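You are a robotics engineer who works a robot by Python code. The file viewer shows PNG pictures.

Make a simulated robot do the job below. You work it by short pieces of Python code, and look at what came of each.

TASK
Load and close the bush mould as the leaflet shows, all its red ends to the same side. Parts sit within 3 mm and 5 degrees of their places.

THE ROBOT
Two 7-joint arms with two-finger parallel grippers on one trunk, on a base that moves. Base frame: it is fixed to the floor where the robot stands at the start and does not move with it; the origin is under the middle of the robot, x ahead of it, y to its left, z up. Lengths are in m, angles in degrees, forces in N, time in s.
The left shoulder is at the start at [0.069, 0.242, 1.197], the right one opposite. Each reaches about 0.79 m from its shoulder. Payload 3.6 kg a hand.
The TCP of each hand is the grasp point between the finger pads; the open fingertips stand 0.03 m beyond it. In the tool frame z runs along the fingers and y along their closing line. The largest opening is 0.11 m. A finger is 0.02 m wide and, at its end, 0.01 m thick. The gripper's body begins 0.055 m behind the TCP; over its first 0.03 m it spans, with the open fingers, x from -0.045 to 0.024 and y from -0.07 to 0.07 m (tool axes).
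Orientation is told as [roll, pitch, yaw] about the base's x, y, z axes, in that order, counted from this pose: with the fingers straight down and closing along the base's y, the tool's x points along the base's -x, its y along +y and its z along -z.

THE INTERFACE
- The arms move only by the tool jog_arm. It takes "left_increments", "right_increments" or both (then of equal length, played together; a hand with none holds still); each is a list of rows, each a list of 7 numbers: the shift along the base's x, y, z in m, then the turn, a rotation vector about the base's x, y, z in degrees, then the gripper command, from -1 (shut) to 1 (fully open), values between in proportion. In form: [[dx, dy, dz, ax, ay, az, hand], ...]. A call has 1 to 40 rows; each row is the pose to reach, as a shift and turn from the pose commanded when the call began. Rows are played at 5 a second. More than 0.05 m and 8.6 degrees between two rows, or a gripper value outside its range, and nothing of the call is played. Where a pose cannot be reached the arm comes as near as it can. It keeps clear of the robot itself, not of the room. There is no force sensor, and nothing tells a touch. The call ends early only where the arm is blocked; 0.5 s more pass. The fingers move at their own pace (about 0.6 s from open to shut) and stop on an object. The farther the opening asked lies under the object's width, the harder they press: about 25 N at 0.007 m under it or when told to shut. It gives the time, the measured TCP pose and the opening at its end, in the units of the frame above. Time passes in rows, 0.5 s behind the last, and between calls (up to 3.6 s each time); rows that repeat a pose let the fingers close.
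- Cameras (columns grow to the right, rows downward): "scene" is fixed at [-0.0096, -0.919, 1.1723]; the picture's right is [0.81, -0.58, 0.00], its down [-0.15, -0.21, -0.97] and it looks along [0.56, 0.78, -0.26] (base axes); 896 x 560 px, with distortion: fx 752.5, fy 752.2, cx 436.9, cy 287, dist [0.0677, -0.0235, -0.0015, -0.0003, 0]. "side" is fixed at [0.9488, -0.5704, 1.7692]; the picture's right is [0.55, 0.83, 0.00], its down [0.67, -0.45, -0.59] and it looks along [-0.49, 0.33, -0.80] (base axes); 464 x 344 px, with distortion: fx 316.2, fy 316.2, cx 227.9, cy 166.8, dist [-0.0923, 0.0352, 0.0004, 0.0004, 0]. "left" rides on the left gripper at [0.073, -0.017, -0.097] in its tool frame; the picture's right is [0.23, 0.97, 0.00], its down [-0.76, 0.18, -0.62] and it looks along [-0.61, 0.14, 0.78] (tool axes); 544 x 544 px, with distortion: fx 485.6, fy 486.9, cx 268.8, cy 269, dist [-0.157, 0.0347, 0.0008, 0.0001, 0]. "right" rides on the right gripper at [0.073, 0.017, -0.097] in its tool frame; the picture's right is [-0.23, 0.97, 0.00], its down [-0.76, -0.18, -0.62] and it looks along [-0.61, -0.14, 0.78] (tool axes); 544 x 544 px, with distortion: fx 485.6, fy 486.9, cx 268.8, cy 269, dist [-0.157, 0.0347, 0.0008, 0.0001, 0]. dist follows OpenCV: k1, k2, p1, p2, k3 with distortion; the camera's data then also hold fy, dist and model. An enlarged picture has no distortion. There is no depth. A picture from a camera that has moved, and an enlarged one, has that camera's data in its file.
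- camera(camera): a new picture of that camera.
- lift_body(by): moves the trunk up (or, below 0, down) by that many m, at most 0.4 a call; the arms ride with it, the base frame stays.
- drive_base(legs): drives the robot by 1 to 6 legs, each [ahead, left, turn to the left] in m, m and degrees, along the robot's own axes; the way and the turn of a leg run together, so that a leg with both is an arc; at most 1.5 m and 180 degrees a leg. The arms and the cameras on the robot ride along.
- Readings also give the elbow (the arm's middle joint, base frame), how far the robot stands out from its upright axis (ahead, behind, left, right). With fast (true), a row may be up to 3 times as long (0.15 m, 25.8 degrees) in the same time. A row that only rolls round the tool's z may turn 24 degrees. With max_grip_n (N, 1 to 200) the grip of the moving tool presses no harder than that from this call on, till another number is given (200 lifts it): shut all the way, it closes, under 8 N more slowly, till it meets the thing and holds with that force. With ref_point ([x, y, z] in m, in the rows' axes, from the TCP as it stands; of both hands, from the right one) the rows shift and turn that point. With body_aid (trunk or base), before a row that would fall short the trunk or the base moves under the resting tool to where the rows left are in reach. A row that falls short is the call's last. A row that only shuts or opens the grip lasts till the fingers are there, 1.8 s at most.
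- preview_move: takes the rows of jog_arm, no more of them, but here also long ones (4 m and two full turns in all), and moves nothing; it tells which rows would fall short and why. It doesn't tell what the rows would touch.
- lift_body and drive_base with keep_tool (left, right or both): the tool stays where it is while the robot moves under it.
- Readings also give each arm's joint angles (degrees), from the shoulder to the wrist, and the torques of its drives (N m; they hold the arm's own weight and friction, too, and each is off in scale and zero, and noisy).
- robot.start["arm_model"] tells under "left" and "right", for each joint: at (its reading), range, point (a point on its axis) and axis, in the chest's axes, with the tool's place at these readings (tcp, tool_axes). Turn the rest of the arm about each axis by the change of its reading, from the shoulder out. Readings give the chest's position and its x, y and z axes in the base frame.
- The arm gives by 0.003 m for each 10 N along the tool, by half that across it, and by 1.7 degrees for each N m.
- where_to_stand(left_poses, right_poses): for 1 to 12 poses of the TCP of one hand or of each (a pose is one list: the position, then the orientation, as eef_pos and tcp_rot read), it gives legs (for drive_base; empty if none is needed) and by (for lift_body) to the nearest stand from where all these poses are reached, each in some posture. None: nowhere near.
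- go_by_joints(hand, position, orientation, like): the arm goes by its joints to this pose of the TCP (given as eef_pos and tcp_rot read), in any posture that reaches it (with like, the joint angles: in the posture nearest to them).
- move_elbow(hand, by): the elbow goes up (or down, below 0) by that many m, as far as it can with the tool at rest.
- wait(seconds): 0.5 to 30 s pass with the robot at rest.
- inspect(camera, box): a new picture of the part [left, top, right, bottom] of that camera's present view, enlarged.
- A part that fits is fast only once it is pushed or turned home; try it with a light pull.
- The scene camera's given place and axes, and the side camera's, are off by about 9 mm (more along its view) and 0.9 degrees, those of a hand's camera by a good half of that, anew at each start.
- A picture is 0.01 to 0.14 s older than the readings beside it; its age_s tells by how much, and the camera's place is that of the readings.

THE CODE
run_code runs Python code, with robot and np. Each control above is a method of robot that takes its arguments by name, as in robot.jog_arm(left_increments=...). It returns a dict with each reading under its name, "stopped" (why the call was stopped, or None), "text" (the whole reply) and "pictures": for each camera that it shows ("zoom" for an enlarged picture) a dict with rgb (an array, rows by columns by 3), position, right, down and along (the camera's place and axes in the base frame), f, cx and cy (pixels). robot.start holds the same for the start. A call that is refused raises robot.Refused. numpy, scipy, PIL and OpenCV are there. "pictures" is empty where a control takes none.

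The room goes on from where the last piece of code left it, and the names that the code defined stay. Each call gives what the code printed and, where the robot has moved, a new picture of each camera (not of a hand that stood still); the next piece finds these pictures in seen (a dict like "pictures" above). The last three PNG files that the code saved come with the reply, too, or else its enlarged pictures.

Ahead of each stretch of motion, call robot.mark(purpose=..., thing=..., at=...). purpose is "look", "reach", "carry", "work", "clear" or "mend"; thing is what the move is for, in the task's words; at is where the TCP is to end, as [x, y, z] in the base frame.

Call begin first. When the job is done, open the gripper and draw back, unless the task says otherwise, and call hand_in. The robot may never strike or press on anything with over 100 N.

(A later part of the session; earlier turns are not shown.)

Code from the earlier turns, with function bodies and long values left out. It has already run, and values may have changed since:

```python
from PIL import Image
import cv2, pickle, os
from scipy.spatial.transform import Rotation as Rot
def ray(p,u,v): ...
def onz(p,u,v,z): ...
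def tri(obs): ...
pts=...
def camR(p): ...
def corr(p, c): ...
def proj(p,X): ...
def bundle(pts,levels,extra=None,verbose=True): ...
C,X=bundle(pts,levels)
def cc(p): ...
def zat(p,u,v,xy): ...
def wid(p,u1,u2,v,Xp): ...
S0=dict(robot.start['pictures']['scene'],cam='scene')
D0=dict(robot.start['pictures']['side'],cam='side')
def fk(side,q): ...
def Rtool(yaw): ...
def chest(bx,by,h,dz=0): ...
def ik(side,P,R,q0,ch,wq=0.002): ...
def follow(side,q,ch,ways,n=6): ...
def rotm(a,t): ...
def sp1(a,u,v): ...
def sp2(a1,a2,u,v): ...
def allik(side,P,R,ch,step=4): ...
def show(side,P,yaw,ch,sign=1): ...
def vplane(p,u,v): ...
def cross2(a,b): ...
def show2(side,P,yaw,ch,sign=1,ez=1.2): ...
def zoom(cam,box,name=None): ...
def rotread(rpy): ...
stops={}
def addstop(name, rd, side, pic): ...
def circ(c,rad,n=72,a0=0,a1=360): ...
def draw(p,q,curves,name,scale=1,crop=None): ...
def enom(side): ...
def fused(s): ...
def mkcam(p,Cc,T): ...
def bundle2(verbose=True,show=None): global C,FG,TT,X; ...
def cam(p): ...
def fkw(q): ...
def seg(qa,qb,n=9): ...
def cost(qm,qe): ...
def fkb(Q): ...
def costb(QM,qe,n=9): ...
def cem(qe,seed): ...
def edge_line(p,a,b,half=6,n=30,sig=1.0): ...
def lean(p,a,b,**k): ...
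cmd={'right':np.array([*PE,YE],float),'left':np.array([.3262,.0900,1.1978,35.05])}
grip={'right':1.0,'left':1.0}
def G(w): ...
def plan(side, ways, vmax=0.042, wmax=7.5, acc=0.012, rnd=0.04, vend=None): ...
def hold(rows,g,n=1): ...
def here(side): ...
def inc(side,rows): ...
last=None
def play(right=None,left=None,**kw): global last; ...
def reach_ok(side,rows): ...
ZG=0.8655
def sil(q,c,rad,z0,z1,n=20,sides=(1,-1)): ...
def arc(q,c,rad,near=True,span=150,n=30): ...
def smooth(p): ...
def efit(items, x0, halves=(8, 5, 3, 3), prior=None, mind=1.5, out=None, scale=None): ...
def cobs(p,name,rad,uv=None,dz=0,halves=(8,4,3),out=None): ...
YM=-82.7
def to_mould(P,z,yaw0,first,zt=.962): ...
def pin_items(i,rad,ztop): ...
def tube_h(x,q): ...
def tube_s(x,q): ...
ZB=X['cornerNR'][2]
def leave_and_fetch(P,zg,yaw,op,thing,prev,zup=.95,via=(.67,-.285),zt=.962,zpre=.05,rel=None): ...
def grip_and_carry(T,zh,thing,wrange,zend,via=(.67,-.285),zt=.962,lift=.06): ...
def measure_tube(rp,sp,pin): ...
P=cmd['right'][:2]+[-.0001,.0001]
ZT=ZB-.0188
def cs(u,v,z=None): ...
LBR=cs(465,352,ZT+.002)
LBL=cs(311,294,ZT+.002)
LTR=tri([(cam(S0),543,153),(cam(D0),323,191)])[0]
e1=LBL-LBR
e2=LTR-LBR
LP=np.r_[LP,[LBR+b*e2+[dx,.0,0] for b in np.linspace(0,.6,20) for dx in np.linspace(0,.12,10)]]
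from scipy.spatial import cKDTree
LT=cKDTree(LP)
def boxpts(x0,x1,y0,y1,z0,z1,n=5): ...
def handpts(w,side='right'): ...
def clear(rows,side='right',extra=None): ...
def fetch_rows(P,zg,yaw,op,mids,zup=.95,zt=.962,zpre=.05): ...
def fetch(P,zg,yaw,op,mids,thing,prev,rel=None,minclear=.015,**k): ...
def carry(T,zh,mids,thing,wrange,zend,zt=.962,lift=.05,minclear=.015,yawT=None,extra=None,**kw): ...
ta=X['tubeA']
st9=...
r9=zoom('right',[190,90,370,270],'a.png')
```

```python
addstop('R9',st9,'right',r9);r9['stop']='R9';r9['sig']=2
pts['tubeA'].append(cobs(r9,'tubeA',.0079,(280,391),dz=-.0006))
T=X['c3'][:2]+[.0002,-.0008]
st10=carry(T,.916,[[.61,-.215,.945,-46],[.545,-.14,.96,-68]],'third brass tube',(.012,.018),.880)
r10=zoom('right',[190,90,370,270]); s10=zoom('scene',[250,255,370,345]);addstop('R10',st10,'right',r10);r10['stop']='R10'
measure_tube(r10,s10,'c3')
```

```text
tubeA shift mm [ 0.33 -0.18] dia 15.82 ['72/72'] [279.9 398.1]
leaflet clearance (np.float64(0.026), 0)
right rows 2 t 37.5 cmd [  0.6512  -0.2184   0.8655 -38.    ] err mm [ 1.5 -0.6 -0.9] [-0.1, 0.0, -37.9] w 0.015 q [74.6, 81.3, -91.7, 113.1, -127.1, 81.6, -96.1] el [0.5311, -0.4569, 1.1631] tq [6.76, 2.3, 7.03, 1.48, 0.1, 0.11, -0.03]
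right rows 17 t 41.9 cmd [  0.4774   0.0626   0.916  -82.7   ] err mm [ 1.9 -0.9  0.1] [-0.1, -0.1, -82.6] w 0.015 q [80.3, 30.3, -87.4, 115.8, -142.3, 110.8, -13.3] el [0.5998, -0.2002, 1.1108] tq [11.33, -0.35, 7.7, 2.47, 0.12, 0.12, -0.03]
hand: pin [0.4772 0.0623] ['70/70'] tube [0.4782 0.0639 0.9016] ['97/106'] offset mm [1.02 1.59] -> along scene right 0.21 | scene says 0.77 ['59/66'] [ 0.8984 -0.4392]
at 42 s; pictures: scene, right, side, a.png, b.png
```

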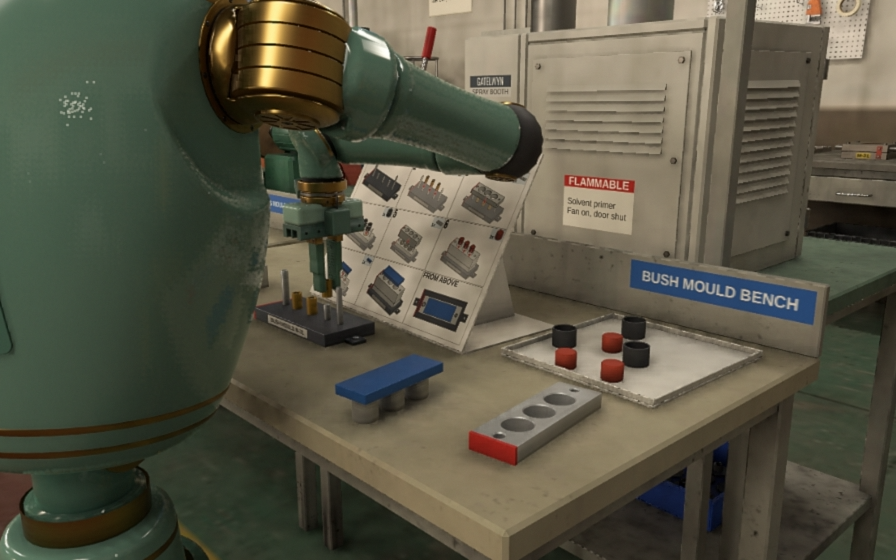

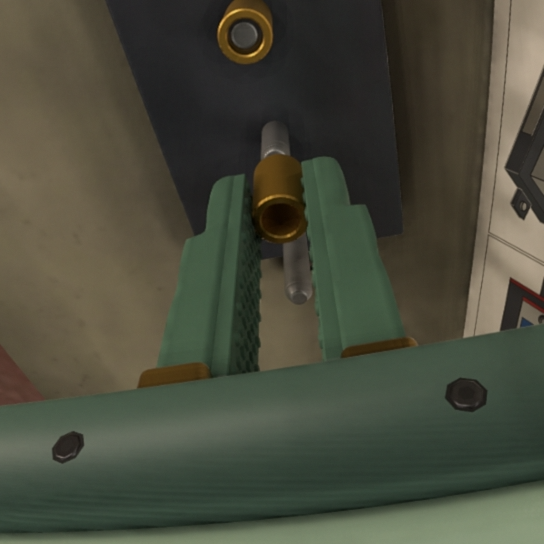

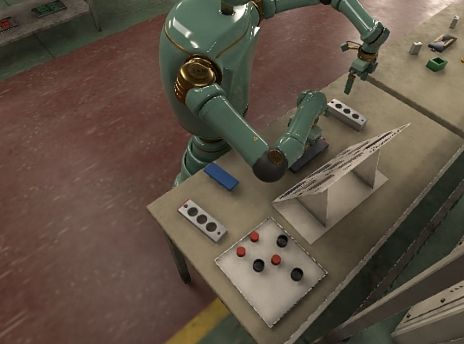

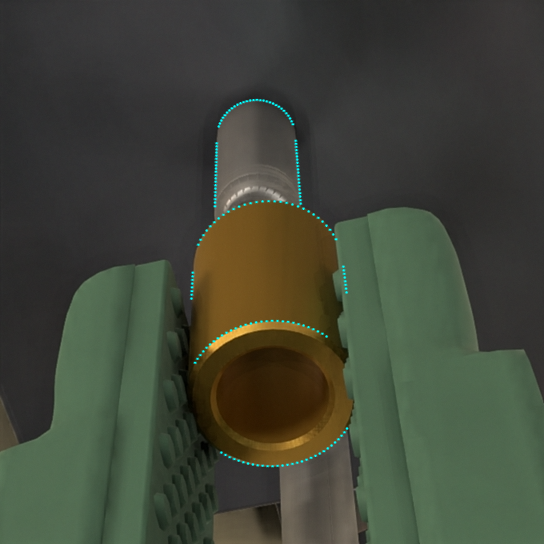

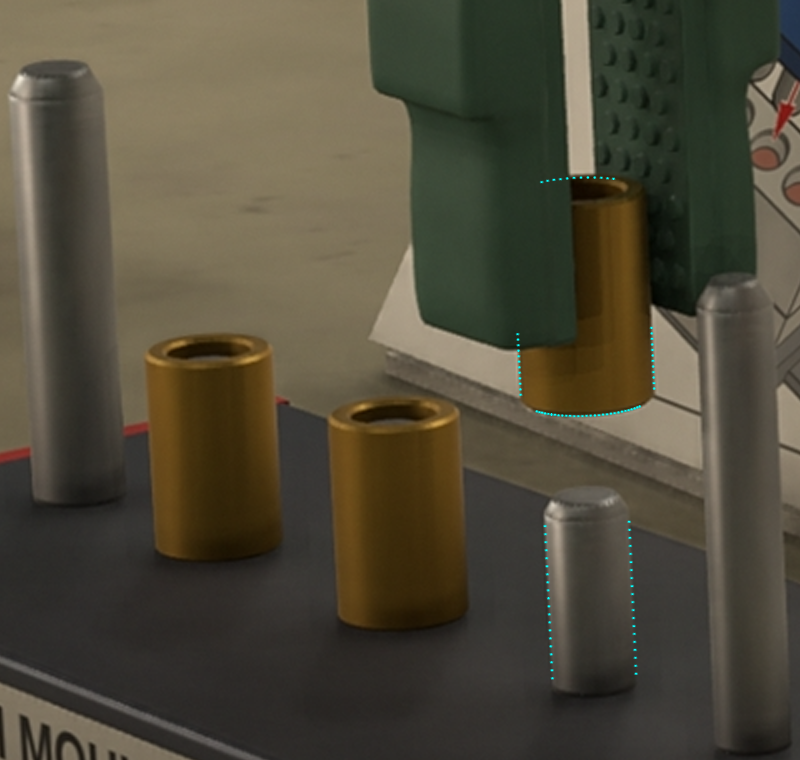

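```python
P=cmd['right'][:2]+[-.0009,-.0008]
st11=play(right=plan('right',[[*P,.909,YM],[*P,.880,YM]],vmax=.006,acc=.004,rnd=.003))
r11=zoom('right',[190,90,370,270],'a.png'); s11=zoom('scene',[250,255,370,345],'b.png')
```

```text
right rows 8 t 43.9 cmd [  0.4765   0.0618   0.88   -82.7   ] err mm [-0.7 -0.3  0.2] [-0.1, -0.1, -82.6] w 0.015 q [76.4, 30.0, -89.5, 113.7, -145.1, 106.8, -12.3] el [0.5928, -0.2027, 1.0912] tq [10.16, -0.9, 6.01, 2.59, 0.36, 0.45, -0.07]
at 44 s; pictures: scene, right, side, a.png, b.png
```

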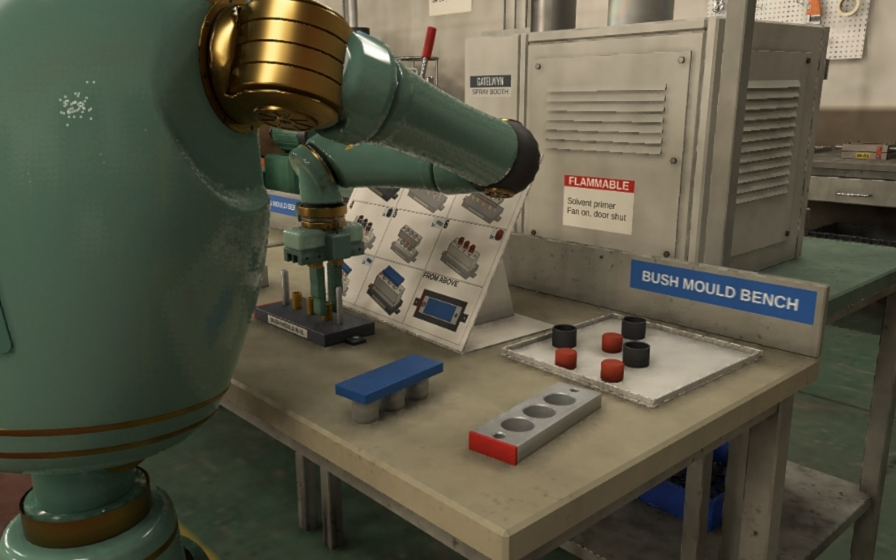

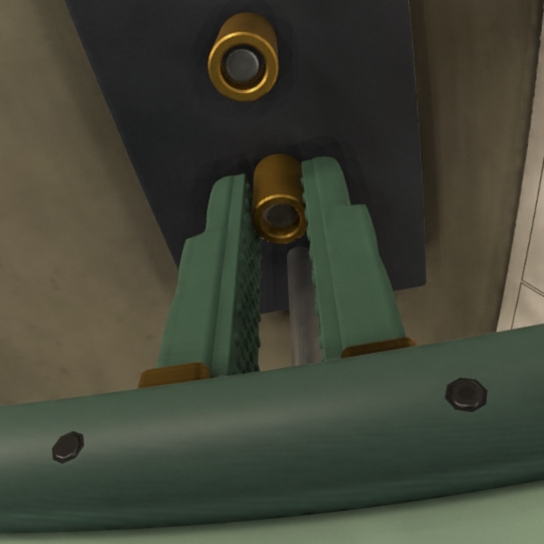

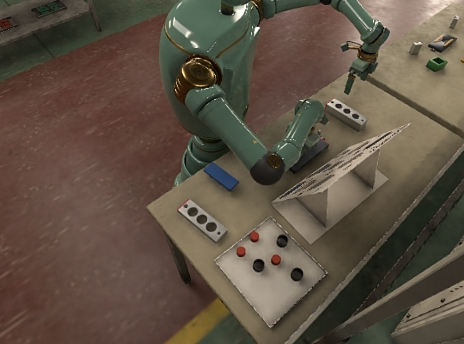

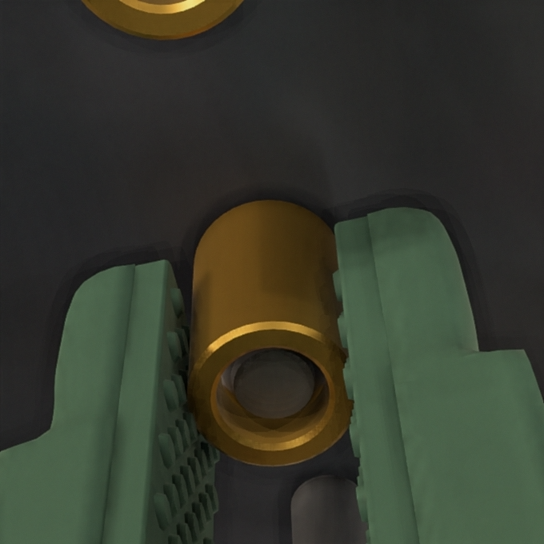

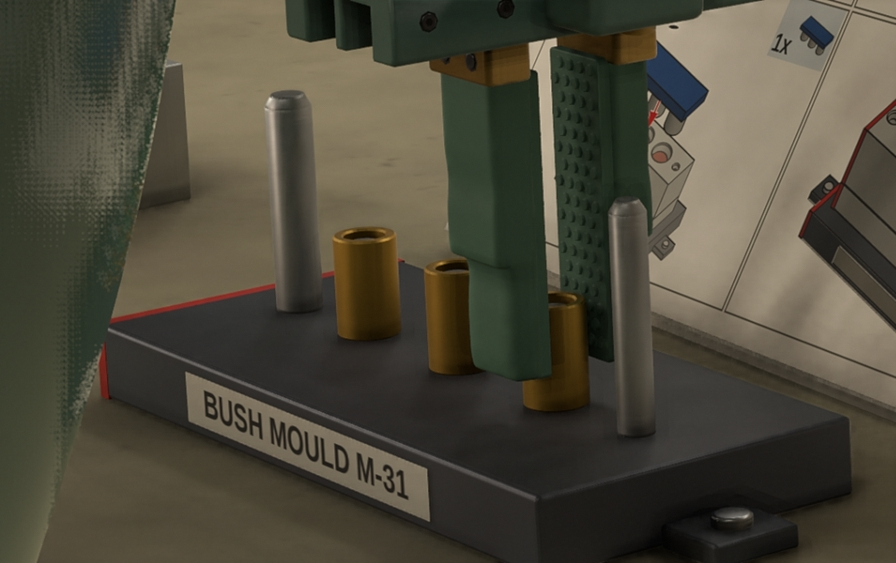

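```python
for k in ('R7','R10'): pass
bundle2(verbose=False)
def axis_of(names):
    P=np.array([X[n][:2] for n in names]);m=P.mean(0);d=np.linalg.svd(P-m)[2][0];d=d*np.sign(d@(P[-1]-P[0]));return m,np.degrees(np.arctan2(d[1],d[0]))
pm,pa=axis_of(['p_g1','p_h1','p_h2','p_h3','p_g2']);mm,ma=axis_of(['gL','c1','c2','c3','gR']);print('plate',pm,pa,X['p_h2'],'mould',mm,ma)
ZP=X['p_h2'][2]+.014
g0=grip['right'];grip['right']=G(.036)
c=cmd['right'].copy()
rr=plan('right',[[c[0],c[1],.95,YM],[.495,-.01,.955,-78,G(.036)],[.56,-.15,.95,-52,G(.06)],[.56,-.32,.92,-2,G(.078)],[*pm,ZP+.042,pa],[*pm,ZP,pa]],vend=.004,rnd=.035);grip['right']=g0
print(len(rr),clear(rr),reach_ok('right',rr));print(rr.round(3))
```

```text
plate [ 0.5092 -0.3714] 15.537562266416922 [ 0.5091 -0.3715  0.8377] mould [0.4718 0.105 ] -82.72972900012039
24 (np.float64(0.035), 8) True
[[  0.477   0.062   0.887 -82.7    -0.345]
 [  0.477   0.062   0.904 -82.7    -0.345]
 [  0.477   0.059   0.933 -82.497  -0.345]
 [  0.485   0.028   0.952 -80.507  -0.345]
 [  0.497  -0.011   0.954 -76.942  -0.319]
 [  0.513  -0.048   0.954 -70.95   -0.227]
 [  0.53   -0.085   0.952 -64.112  -0.112]
 [  0.547  -0.122   0.951 -57.259   0.002]
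 [  0.558  -0.155   0.949 -50.021   0.097]
 [  0.56   -0.181   0.944 -42.767   0.151]
 [  0.56   -0.206   0.94  -35.514   0.199]
 [  0.56   -0.231   0.936 -28.26    0.246]
 [  0.56   -0.255   0.931 -21.007   0.294]
 [  0.56   -0.28    0.927 -13.873   0.34 ]
 [  0.56   -0.302   0.923  -7.353   0.383]
 [  0.555  -0.321   0.918  -1.501   0.41 ]
 [  0.543  -0.337   0.911   3.682   0.418]
 [  0.53   -0.35    0.905   8.198   0.418]
 [  0.519  -0.361   0.898  12.045   0.418]
 [  0.511  -0.369   0.885  14.867   0.418]
 [  0.509  -0.371   0.871  15.538   0.418]
 [  0.509  -0.371   0.861  15.538   0.418]
 [  0.509  -0.371   0.855  15.538   0.418]
 [  0.509  -0.371   0.852  15.538   0.418]]
at 44 s; pictures: scene, side
```

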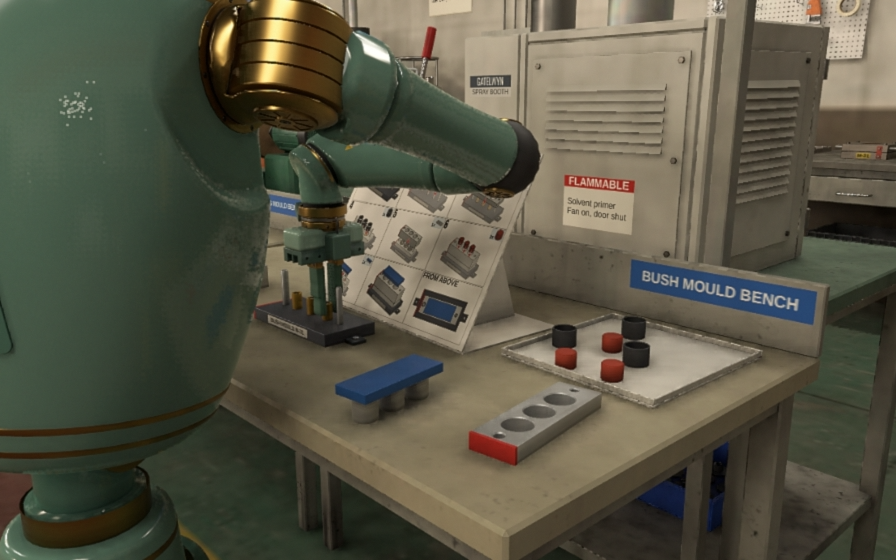

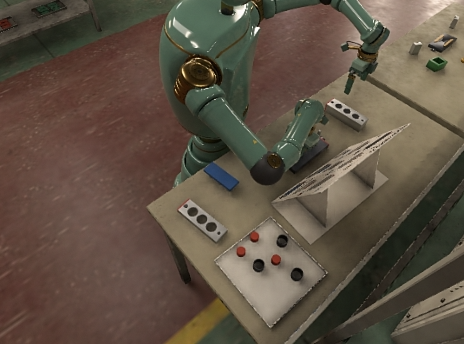

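```python
robot.mark(purpose='clear',thing='third brass tube',at=[c[0],c[1],.95])
play(right=hold(here('right'),G(.036),1)[1:])
robot.mark(purpose='reach',thing='thin plate with the red end',at=[pm[0],pm[1],ZP])
st12=play(right=rr)
r12=zoom('right',[100,0,460,360],'a.png');s12=zoom('scene',[460,372,610,467],'b.png');s12m=zoom('scene',[250,255,370,345],'c.png')
```

```text
right rows 1 t 44.4 cmd [  0.4765   0.0618   0.88   -82.7   ] err mm [-0.3 -0.5 -0.5] [-0.1, -0.1, -82.6] w 0.0361 q [76.4, 30.0, -89.6, 113.7, -145.1, 106.8, -12.3] el [0.5918, -0.2022, 1.0919] tq [10.63, -0.44, 7.63, 2.26, 0.08, 0.01, -0.09]
right rows 24 t 49.8 cmd [ 0.5092 -0.3714  0.8517 15.5376] err mm [ 0.2 -2.2  1.6] [0.3, 0.0, 15.3] w 0.078 q [73.6, 115.2, -113.5, 133.7, -133.3, 59.4, -150.1] el [0.3827, -0.5516, 1.2357] tq [0.45, 2.67, 4.59, 1.77, 0.13, 0.06, -0.09]
at 50 s; pictures: scene, right, side, a.png, b.png, c.png
```

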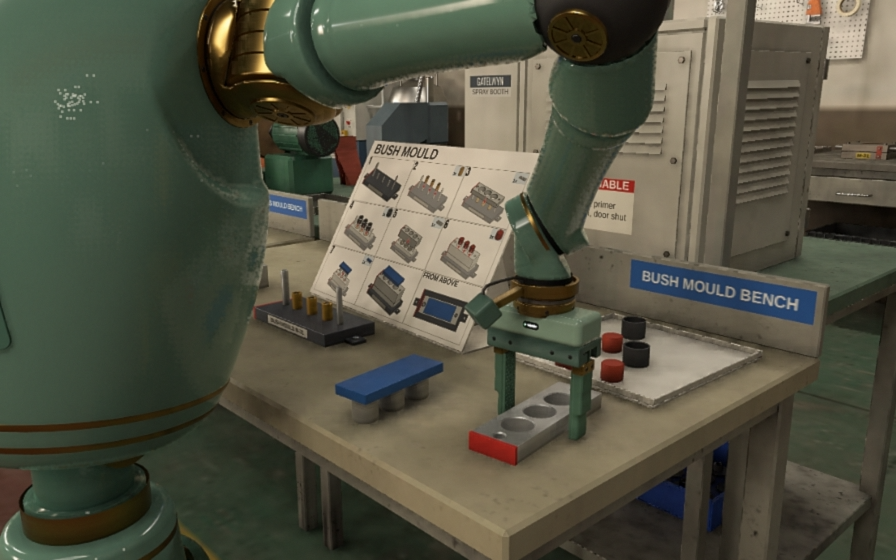

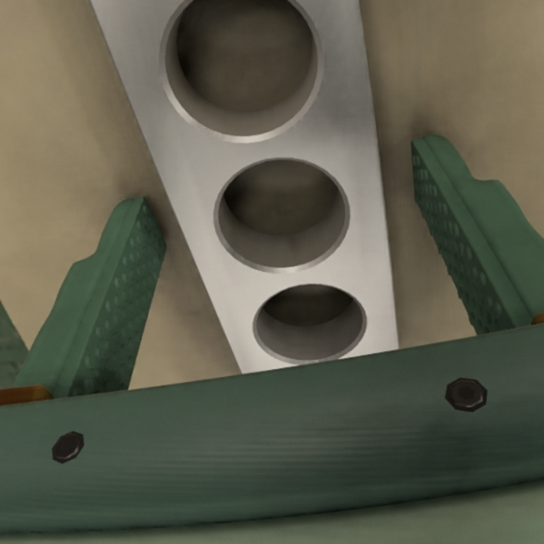

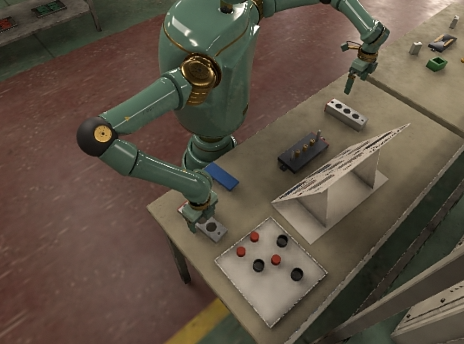

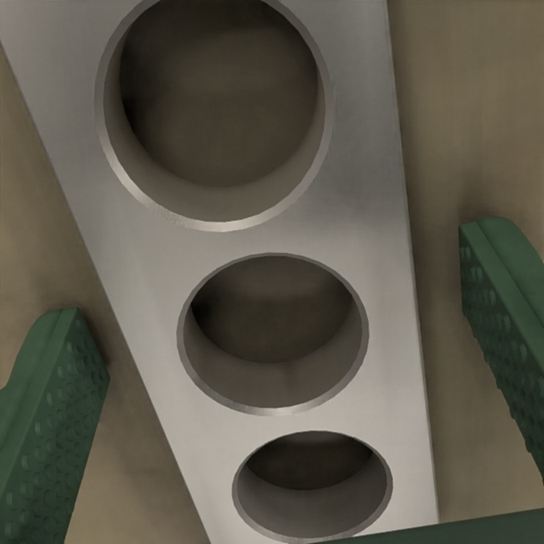

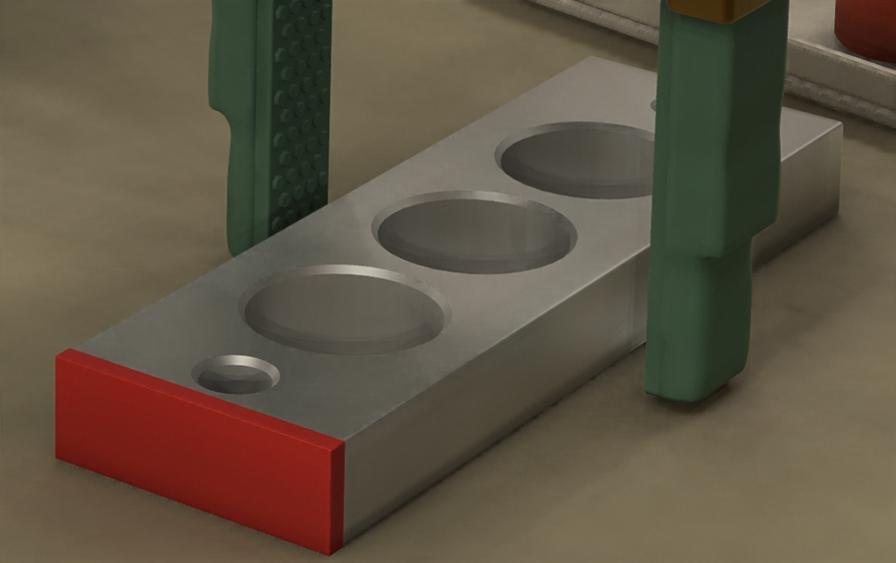

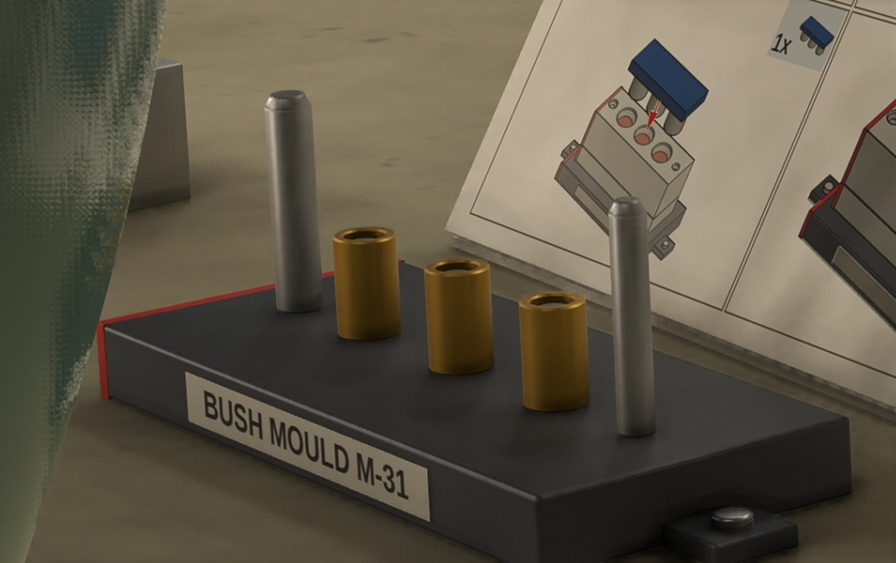

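```python
addstop('R12',st12,'right',r12);r12['stop']='R12';r12['sig']=1
PITCH=np.linalg.norm(X['c1']-X['c3'])/2;GP=np.linalg.norm(X['gL']-X['gR'])/2;print(PITCH,GP)
def ptf(x):  # plate frame: origin middle hole on top face, +x away from the red end
    R=Rot.from_euler('ZYX',[x[3],x[4],x[5]],degrees=True).as_matrix(); return lambda P:np.atleast_2d(P)@R.T+x[:3]
def line(a,b,n=20): return np.linspace(a,b,n)
def plate_h(x,q):
    T=ptf(x);rr_,w=x[6],x[7]
    return [T(circ([-PITCH,0,0],rr_,50,-110,110)),T(circ([0,0,0],rr_,60)),T(circ([PITCH,0,0],rr_,40,60,300)),T(line([-.05,w,0],[.045,w,0])),T(line([-.05,-w,0],[.045,-w,0]))]
x0=np.r_[pm,X['p_h2'][2],pa,0,0,.0182,.027];sc=np.array([.001]*3+[1,1,1,.001,.001])
x1,info=efit([(r12,cam(r12),plate_h)],x0,halves=(10,6,3,2),scale=sc,prior=lambda x:np.r_[x[4:6]/.05,(x[6]-.0182)/.00003],out=['a.png']);print(x1,info)
P,R=fused(stops['R12']);print('in tool',R.T@(x1[:3]-P))
```

```text
0.04205174661375702 0.07481817291547478
[ 0.508  -0.3722  0.8372 15.4778  0.0065  0.0135  0.0185  0.0275] ['174/190']
in tool [0.0016 0.0004 0.0146]
at 50 s; pictures: a.png
```

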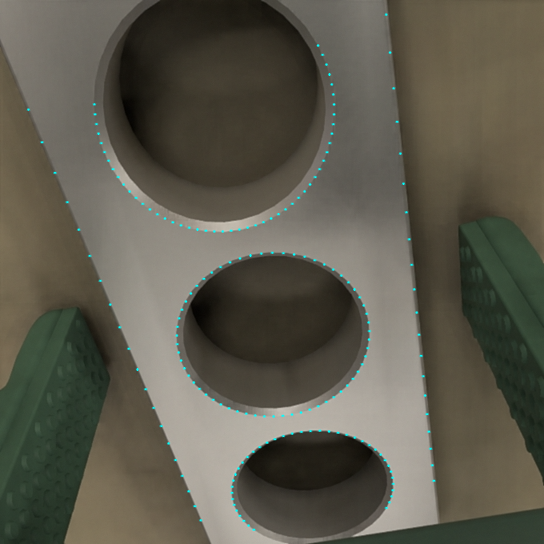

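```python
PITCH=.042;GP=.075
T_=ptf(x1)
for n,a in (('p_h1',-1),('p_h2',0),('p_h3',1)): pts[n].append((r12,*proj(cam(r12),T_([a*PITCH,0,0]))[0]))
bundle2(verbose=False);mm,ma=axis_of(['gL','c1','c2','c3','gR']);print(mm,ma,X['gL'],X['p_h2'],C['right'])
PL=boxpts(-.09,.09,-.028,.028,.014,.034)
st13=carry([mm[0]+.0001,mm[1]-.0018],.939,[[.555,-.325,.925,-2],[.556,-.16,.955,-55],[.52,-.05,.963,-76]],'thin plate with the red end',(.05,.058),.872,lift=.045,extra=PL)
r13=zoom('right',[100,0,460,360],'a.png'); s13=zoom('scene',[245,250,385,345],'b.png');addstop('R13',st13,'right',r13);r13['stop']='R13'
```

```text
[0.4717 0.1049] -82.7681368666286 [0.4624 0.1791 0.8948] [ 0.5084 -0.372   0.8376] [-0.0035  0.0013  0.0021  0.0029 -0.0005  0.001 ]
leaflet clearance (np.float64(0.049), 12)
right rows 2 t 50.7 cmd [ 0.5092 -0.3714  0.8517 15.5376] err mm [ 0.  -0.9 -0.6] [0.2, 0.0, 15.3] w 0.0562 q [73.5, 115.1, -113.6, 133.8, -133.6, 59.6, -149.8] el [0.3861, -0.5448, 1.2338] tq [-0.04, 2.82, 4.84, 2.49, 0.06, -0.06, -0.07]
right rows 23 t 55.7 cmd [  0.4718   0.1031   0.939  -82.7   ] err mm [-0.7 -1.1 -0.2] [-0.2, 0.0, -82.7] w 0.0562 q [83.9, 23.1, -86.9, 109.0, -139.5, 112.1, -13.6] el [0.5943, -0.1586, 1.1258] tq [12.34, -0.81, 8.89, 2.07, 0.04, 0.01, -0.05]
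at 56 s; pictures: scene, right, side, a.png, b.png
```

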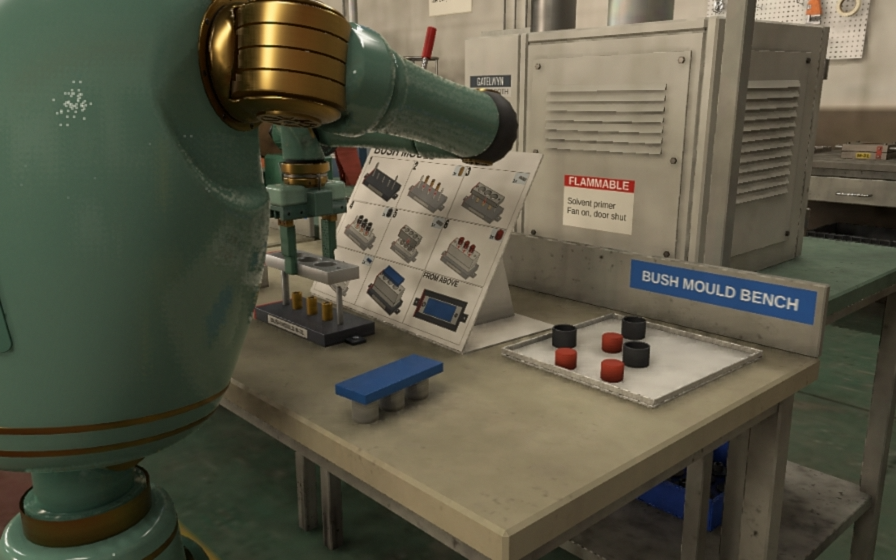

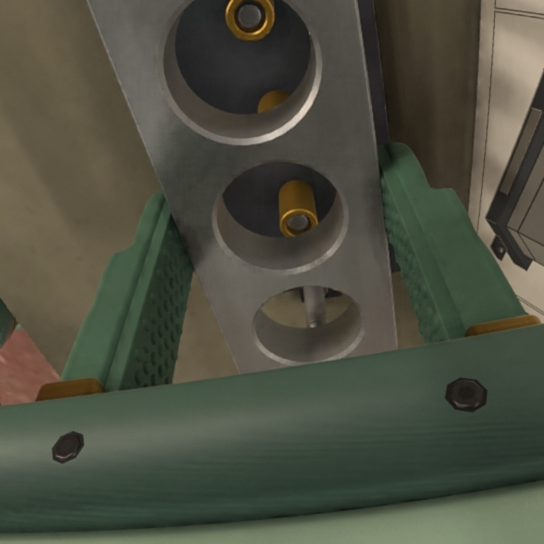

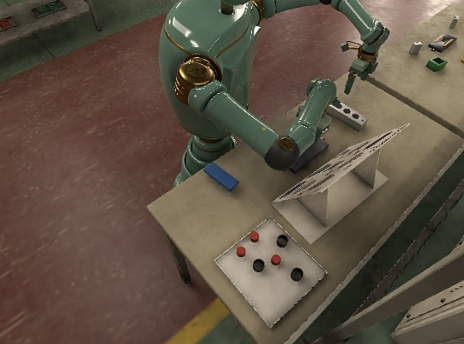

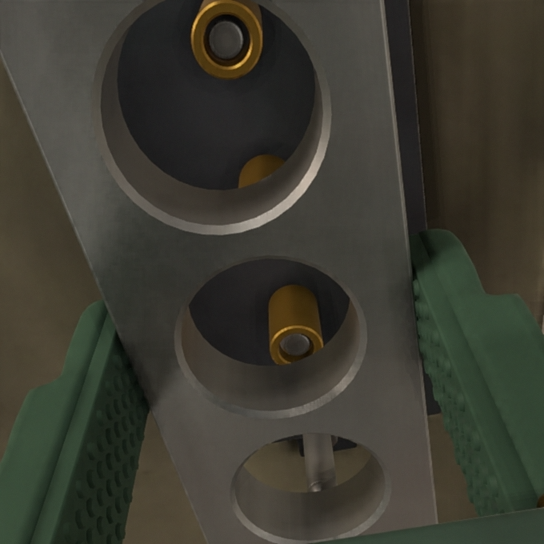

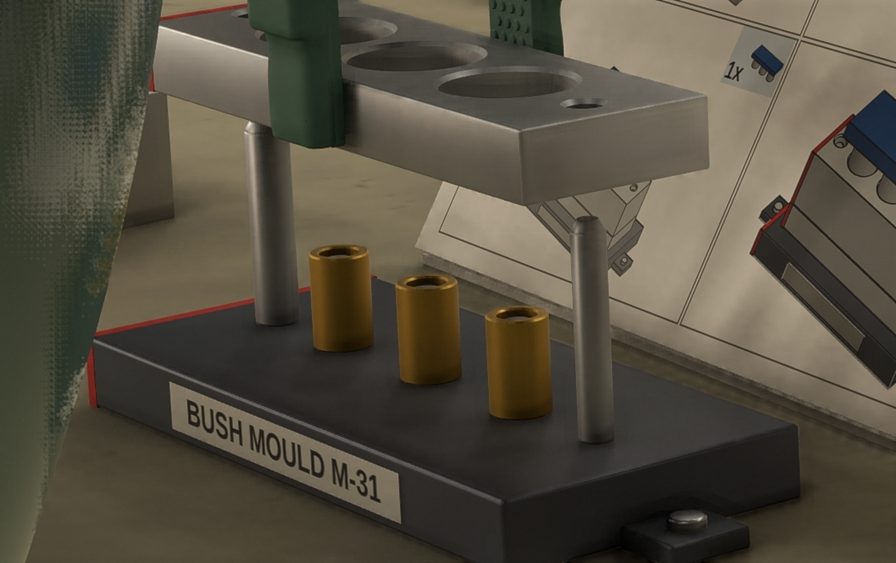

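```python
r13a=zoom('right',[205,0,295,90]);r13b=zoom('right',[255,170,345,260]);r13a['stop']=r13b['stop']='R13'
def shiftw(x,P):  # world as seen with a small camera pose error x=(dx,dy,dz,dyaw)
    c=np.r_[mm,0];return (np.atleast_2d(P)-c)@Rot.from_euler('z',x[3],degrees=True).as_matrix().T+c+x[:3]
HP=.019;LPL=.0875
def f_hand(x,q):
    T=ptf(x);rr_,w=.0185,.0275
    return [shiftw(x[6:10],a) for a in [T(circ([-PITCH,0,0],rr_,50,-90,90)),T(circ([0,0,0],rr_,60)),T(circ([PITCH,0,0],rr_,40,60,300)),T(line([-.05,w,0],[-.01,w,0])),T(line([-.05,-w,0],[-.01,-w,0]))]]
def f_pin(n): return lambda x,q:[shiftw(x[6:10],circ(X[n],.0036,24))]
def f_scene(x,q):
    T=ptf(x);w=.0275;L=x[10]
    # plate +x runs to -y (towards the camera); plate -y is the robot's side
    return [T(line([L,-w,-.001],[L,-w,-HP+.001],10)),T(line([L,w,-.001],[L,w,-HP+.001],14)),T(line([L,-w+.002,-HP],[L,w-.002,-HP])),T(line([.03,-w,-HP],[L-.002,-w,-HP])),T(line([-.08,-w,-HP],[-.02,-w,-HP])),T(line([.035,w,0],[L-.002,w,0])),T(circ([GP,0,0],.006,20)),T(circ([PITCH,0,0],.0185,40))]
P,R=fused(stops['R13']);x0=np.r_[P+R@[.0013,0,.0146],YM,0,0,0,0,0,0,LPL]
sc=np.array([.001]*3+[1]*3+[.001]*3+[1,.001])
pr=lambda x:np.r_[x[4:6]/.5,x[6:9]/.001,x[9]/.15,(x[10]-LPL)/.0005]
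x2,info=efit([(r13,cam(r13),f_hand),(s13,cam(s13),f_scene),(r13a,cam(r13a),f_pin('c1')),(r13b,cam(r13b),f_pin('c3'))],x0,halves=(8,5,3,2),scale=sc,prior=pr,mind=.7,out=['a.png','b.png','d.png','e.png'])
Image.fromarray(np.c_['1',np.array(Image.open('d.png')),np.array(Image.open('e.png'))]).save('c.png');os.remove('d.png');os.remove('e.png')
print(x2,info);T_=ptf(x2)
print('holes - pins mm',((T_([-GP,0,0])[0]-X['gL'])*1000).round(2),((T_([GP,0,0])[0]-X['gR'])*1000).round(2))
```

```text
[  0.4715   0.1044   0.9247 -82.255    0.0599  -0.4211  -0.0007  -0.0005  -0.0004  -0.3004   0.0875] ['168/190', '138/164', '9/24', '15/24']
holes - pins mm [-0.98 -0.33 29.95] [ 0.54 -0.51 29.65]
at 56 s; pictures: a.png, b.png, c.png
```

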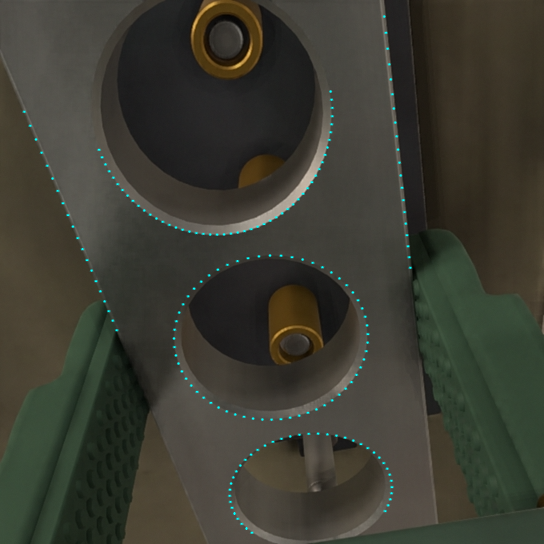

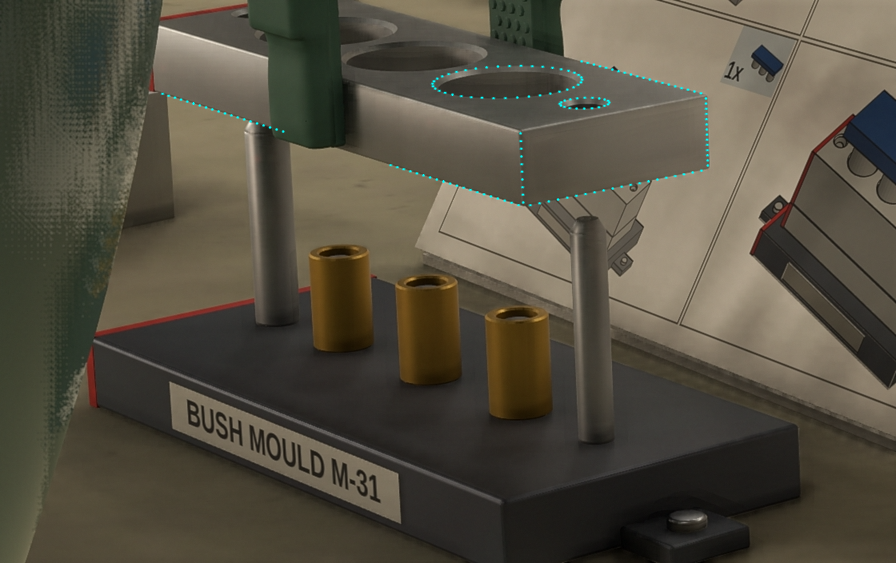

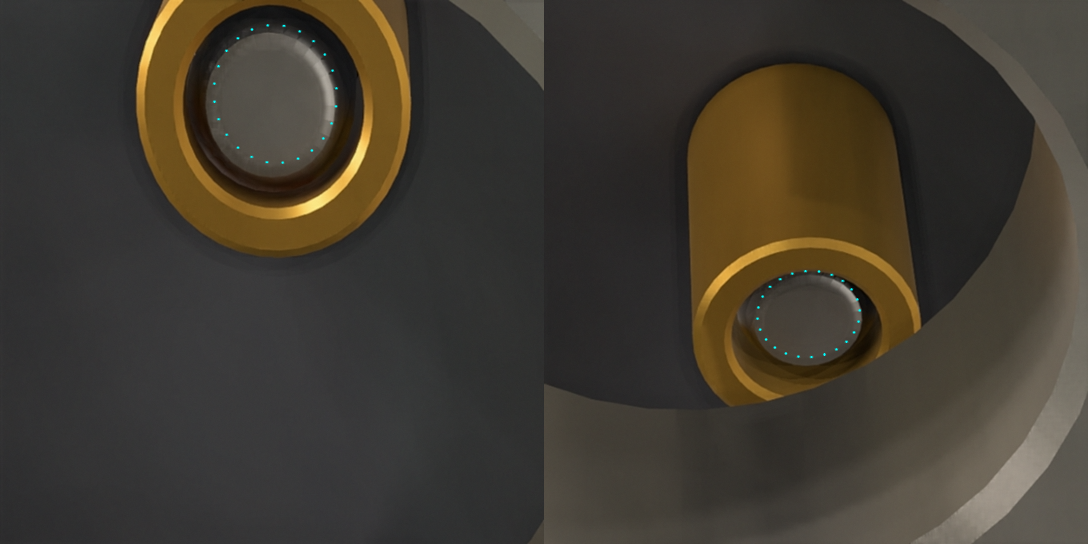

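```python
P=cmd['right'][:2]+[.0001,.0002];YP=YM-.35
r=play(right=plan('right',[[*P,.932,YP],[*P,.916,YP]],vmax=.005,acc=.004,rnd=.003))
tq=r['right_joint torques']
if r['stopped'] is None and r['right_eef_pos'][2]<.9185 and tq[0]>8.5 and tq[2]>5.5:
    r=play(right=plan('right',[[*P,.8718,YP]],vmax=.009,acc=.004,vend=.002))
st14=r
r14=zoom('right',[100,0,460,360],'a.png'); s14=zoom('scene',[245,250,385,345],'b.png')
```

```text
right rows 6 t 57.3 cmd [  0.4719   0.1033   0.916  -83.05  ] err mm [-0.5  0.3 -0.2] [-0.1, 0.1, -83.0] w 0.0562 q [81.4, 23.0, -88.2, 107.8, -141.1, 109.6, -12.7] el [0.5876, -0.1651, 1.1115] tq [11.74, -0.87, 8.4, 2.29, 0.08, 0.25, 0.02]
right rows 8 t 59.2 cmd [  0.4719   0.1033   0.8718 -83.05  ] err mm [-0.2 -0.2  1.1] [0.0, 0.0, -83.0] w 0.0562 q [76.9, 22.4, -90.6, 104.6, -144.0, 104.8, -12.0] el [0.5818, -0.1651, 1.0909] tq [11.98, -1.01, 7.8, 3.32, 0.24, 0.35, 0.06]
at 59 s; pictures: scene, right, side, a.png, b.png
```

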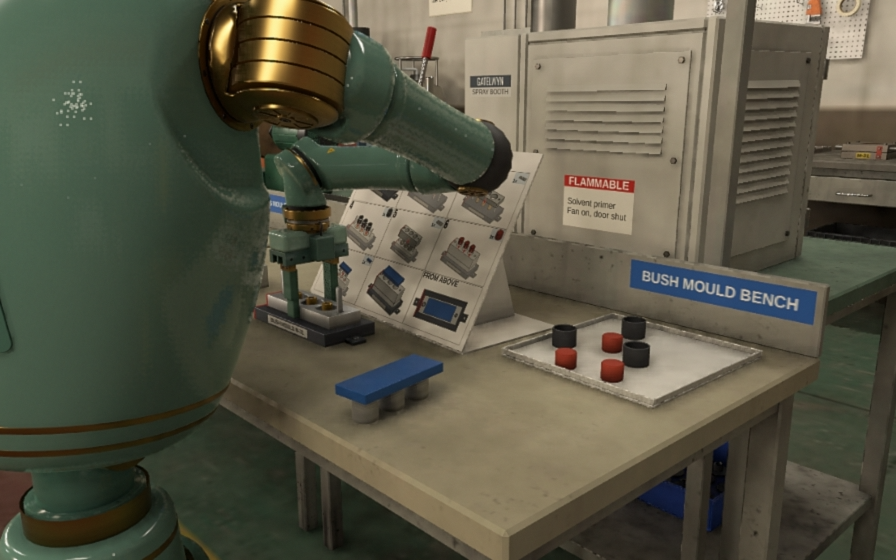

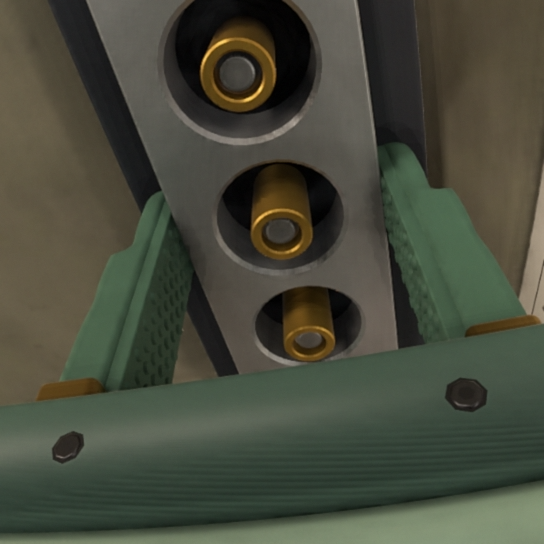

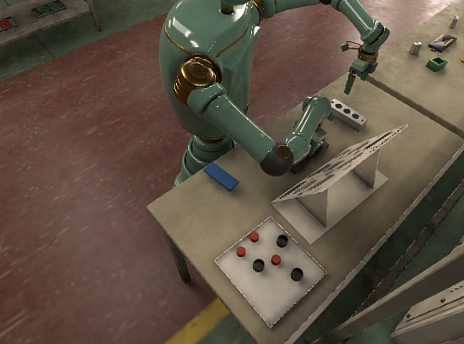

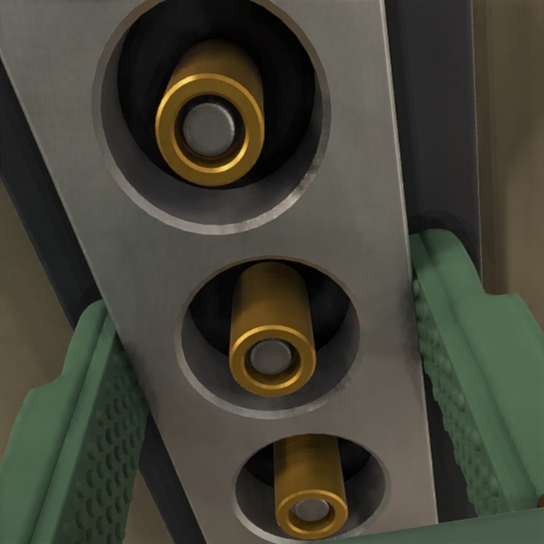

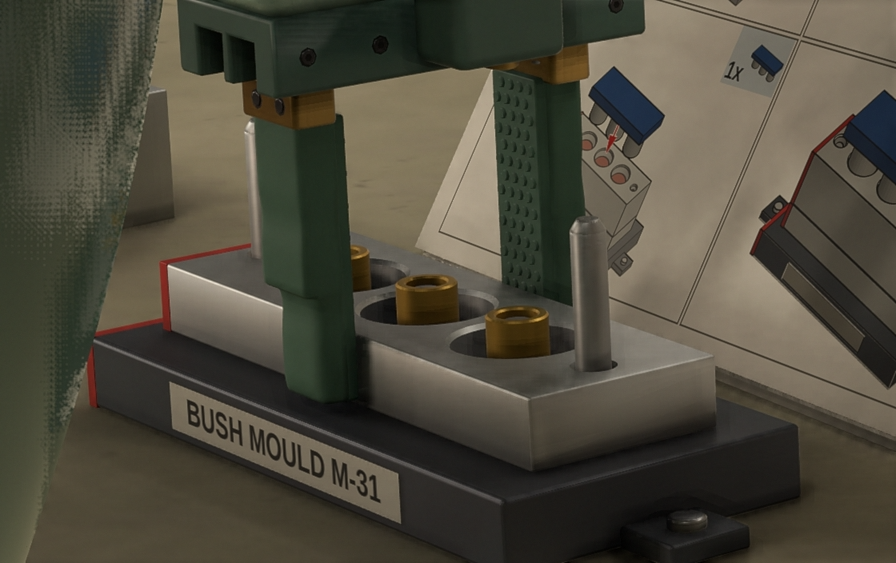

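```python
dl=zoom('side',[262,170,342,250],'a.png');sl=zoom('scene',[450,140,560,360],'b.png')
draw(dl,cam(dl),[line(LBR,LTR,30)],'a.png',scale=2);draw(sl,cam(sl),[line(LBR,LTR,30)],'b.png')
```

```text
at 59 s; pictures: a.png, b.png
```

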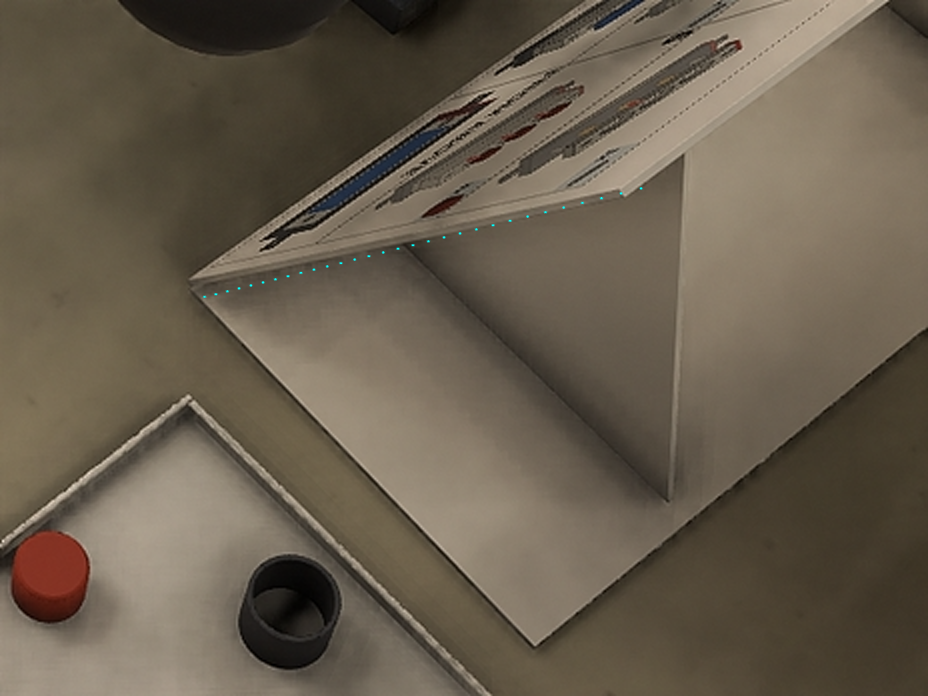

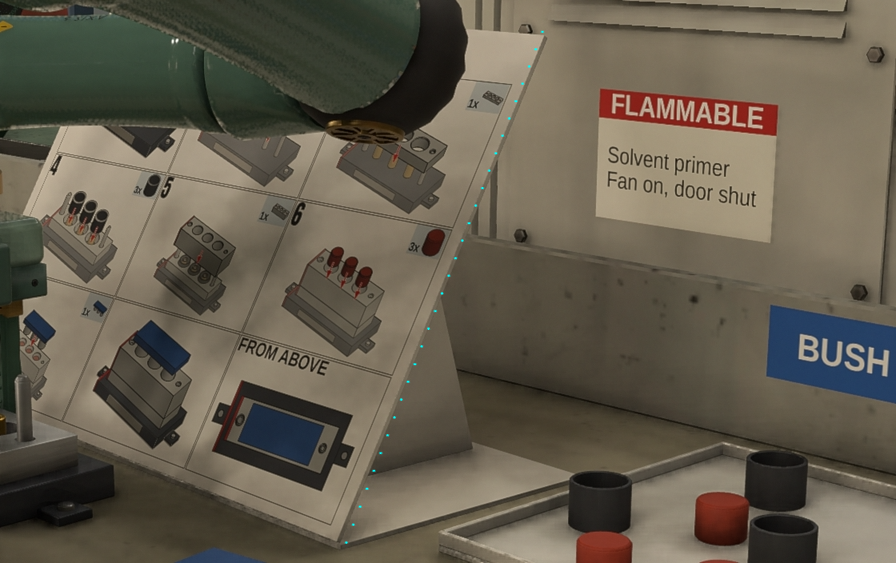

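```python
LTR,e=tri([(cam(sl),545,36),(cam(dl),311,97)]);print(LTR,e)
LBR,e=tri([(cam(sl),337,541),(cam(dl),95,141)]);print(LBR,e)
print('plate corner',onz(cam(dl),268,323,ZT+.002),'support foot',onz(cam(dl),334,251,ZT+.002),onz(cam(dl),203,123,ZT+.002))
e1=LBL-LBR;e1[2]=0;e2=LTR-LBR
LP=np.array([LBR+a*e1+b*e2 for a in np.linspace(0,1,80) for b in np.linspace(0,1,90)])
LP=np.r_[LP,[LBR+b*e2+.17*e1+[dx,.0,0] for b in np.linspace(0,.75,20) for dx in np.linspace(0,.12,10)]];LT=cKDTree(LP)
def handpts(w,side='right'):
    h=max(.058,w/2+.016);cy=.017 if side=='right' else -.017
    return np.r_[boxpts(-.025,.024,-h,h,-.115,-.055,7),boxpts(-.045,-.02,-.025,.025,-.115,-.06),boxpts(.055,.1,cy-.02,cy+.02,-.13,-.08),boxpts(-.012,.012,-w/2-.014,w/2+.014,-.055,.03),np.concatenate([circ([0,0,z],.05 if z<-.15 else .035,16) for z in np.linspace(-.24,-.115,10)])]
for n in ('slvA','slvB','slugA','slugB'):
    print(n,X[n],[(y,float(clear([[*X[n][:2],z,y,G(.05)] for z in (.868,.885,.90,.915)])[0])) for y in (-83,-60,-45,-30,-15,0,5,10)])
ZS=X['slvC'][2]-.008+.03;print(ZS)
```

```text
[ 0.7278 -0.1293  1.0831] [0.0, 0.0]
[ 0.5788 -0.1384  0.8237] [0.0001, 0.0001]
plate corner [ 0.7696 -0.1259  0.8211] support foot [ 0.7542 -0.0444  0.8211] [ 0.6129 -0.0535  0.8211]
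slvA [ 0.7121 -0.1999  0.849 ] [(-83, 0.002), (-60, 0.001), (-45, 0.001), (-30, 0.001), (-15, 0.009), (0, 0.01), (5, 0.012), (10, 0.013)]
slvB [ 0.8194 -0.2305  0.849 ] [(-83, 0.069), (-60, 0.055), (-45, 0.048), (-30, 0.044), (-15, 0.045), (0, 0.064), (5, 0.072), (10, 0.081)]
slugA [ 0.6535 -0.2633  0.8446] [(-83, 0.027), (-60, 0.027), (-45, 0.048), (-30, 0.068), (-15, 0.067), (0, 0.07), (5, 0.071), (10, 0.069)]
slugB [ 0.7482 -0.255   0.8446] [(-83, 0.035), (-60, 0.028), (-45, 0.027), (-30, 0.041), (-15, 0.06), (0, 0.07), (5, 0.071), (10, 0.073)]
0.8709603115131446
at 59 s; pictures: none, as the robot has not moved
```

```python
sv=X['slvC']
st15=fetch(sv[:2]-[.0004,0],ZS,-62,.052,[[.545,-.14,.96,-78],[.66,-.26,.945,-68]],'first black sleeve','thin plate',rel=.072)
r15=zoom('right',[160,80,400,320],'a.png');s15=zoom('scene',[245,250,385,345],'b.png');addstop('R15',st15,'right',r15);r15['stop']='R15';r15['sig']=1.5
d15=zoom('side',[270,115,345,180],'c.png')
o=cobs(r15,'slvC',.0166,dz=-.0003,halves=(12,6,3))
```

```text
leaflet clearance (np.float64(0.029), 10)
right rows 1 t 59.7 cmd [  0.4719   0.1033   0.8718 -83.05  ] err mm [-0.4 -0.7  0.6] [0.1, 0.1, -83.0] w 0.0717 q [76.9, 22.4, -90.7, 104.7, -144.1, 104.8, -11.9] el [0.5804, -0.166, 1.0902] tq [10.95, -0.88, 7.74, 2.37, 0.11, 0.03, -0.03]
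right rows 22 t 64.4 cmd [  0.7336  -0.3088   0.871  -62.    ] err mm [-0.6 -0.1 -0.2] [-0.3, 0.2, -62.1] w 0.0525 q [72.6, 84.4, -87.7, 91.9, -115.9, 79.9, -97.4] el [0.5199, -0.4697, 1.1755] tq [6.48, 3.67, 7.45, 0.41, 0.07, -0.03, -0.05]
slvC shift mm [0.   0.88] dia 33.57 ['69/72'] [279.9 304.1]
at 64 s; pictures: scene, right, side, a.png, b.png, c.png
```

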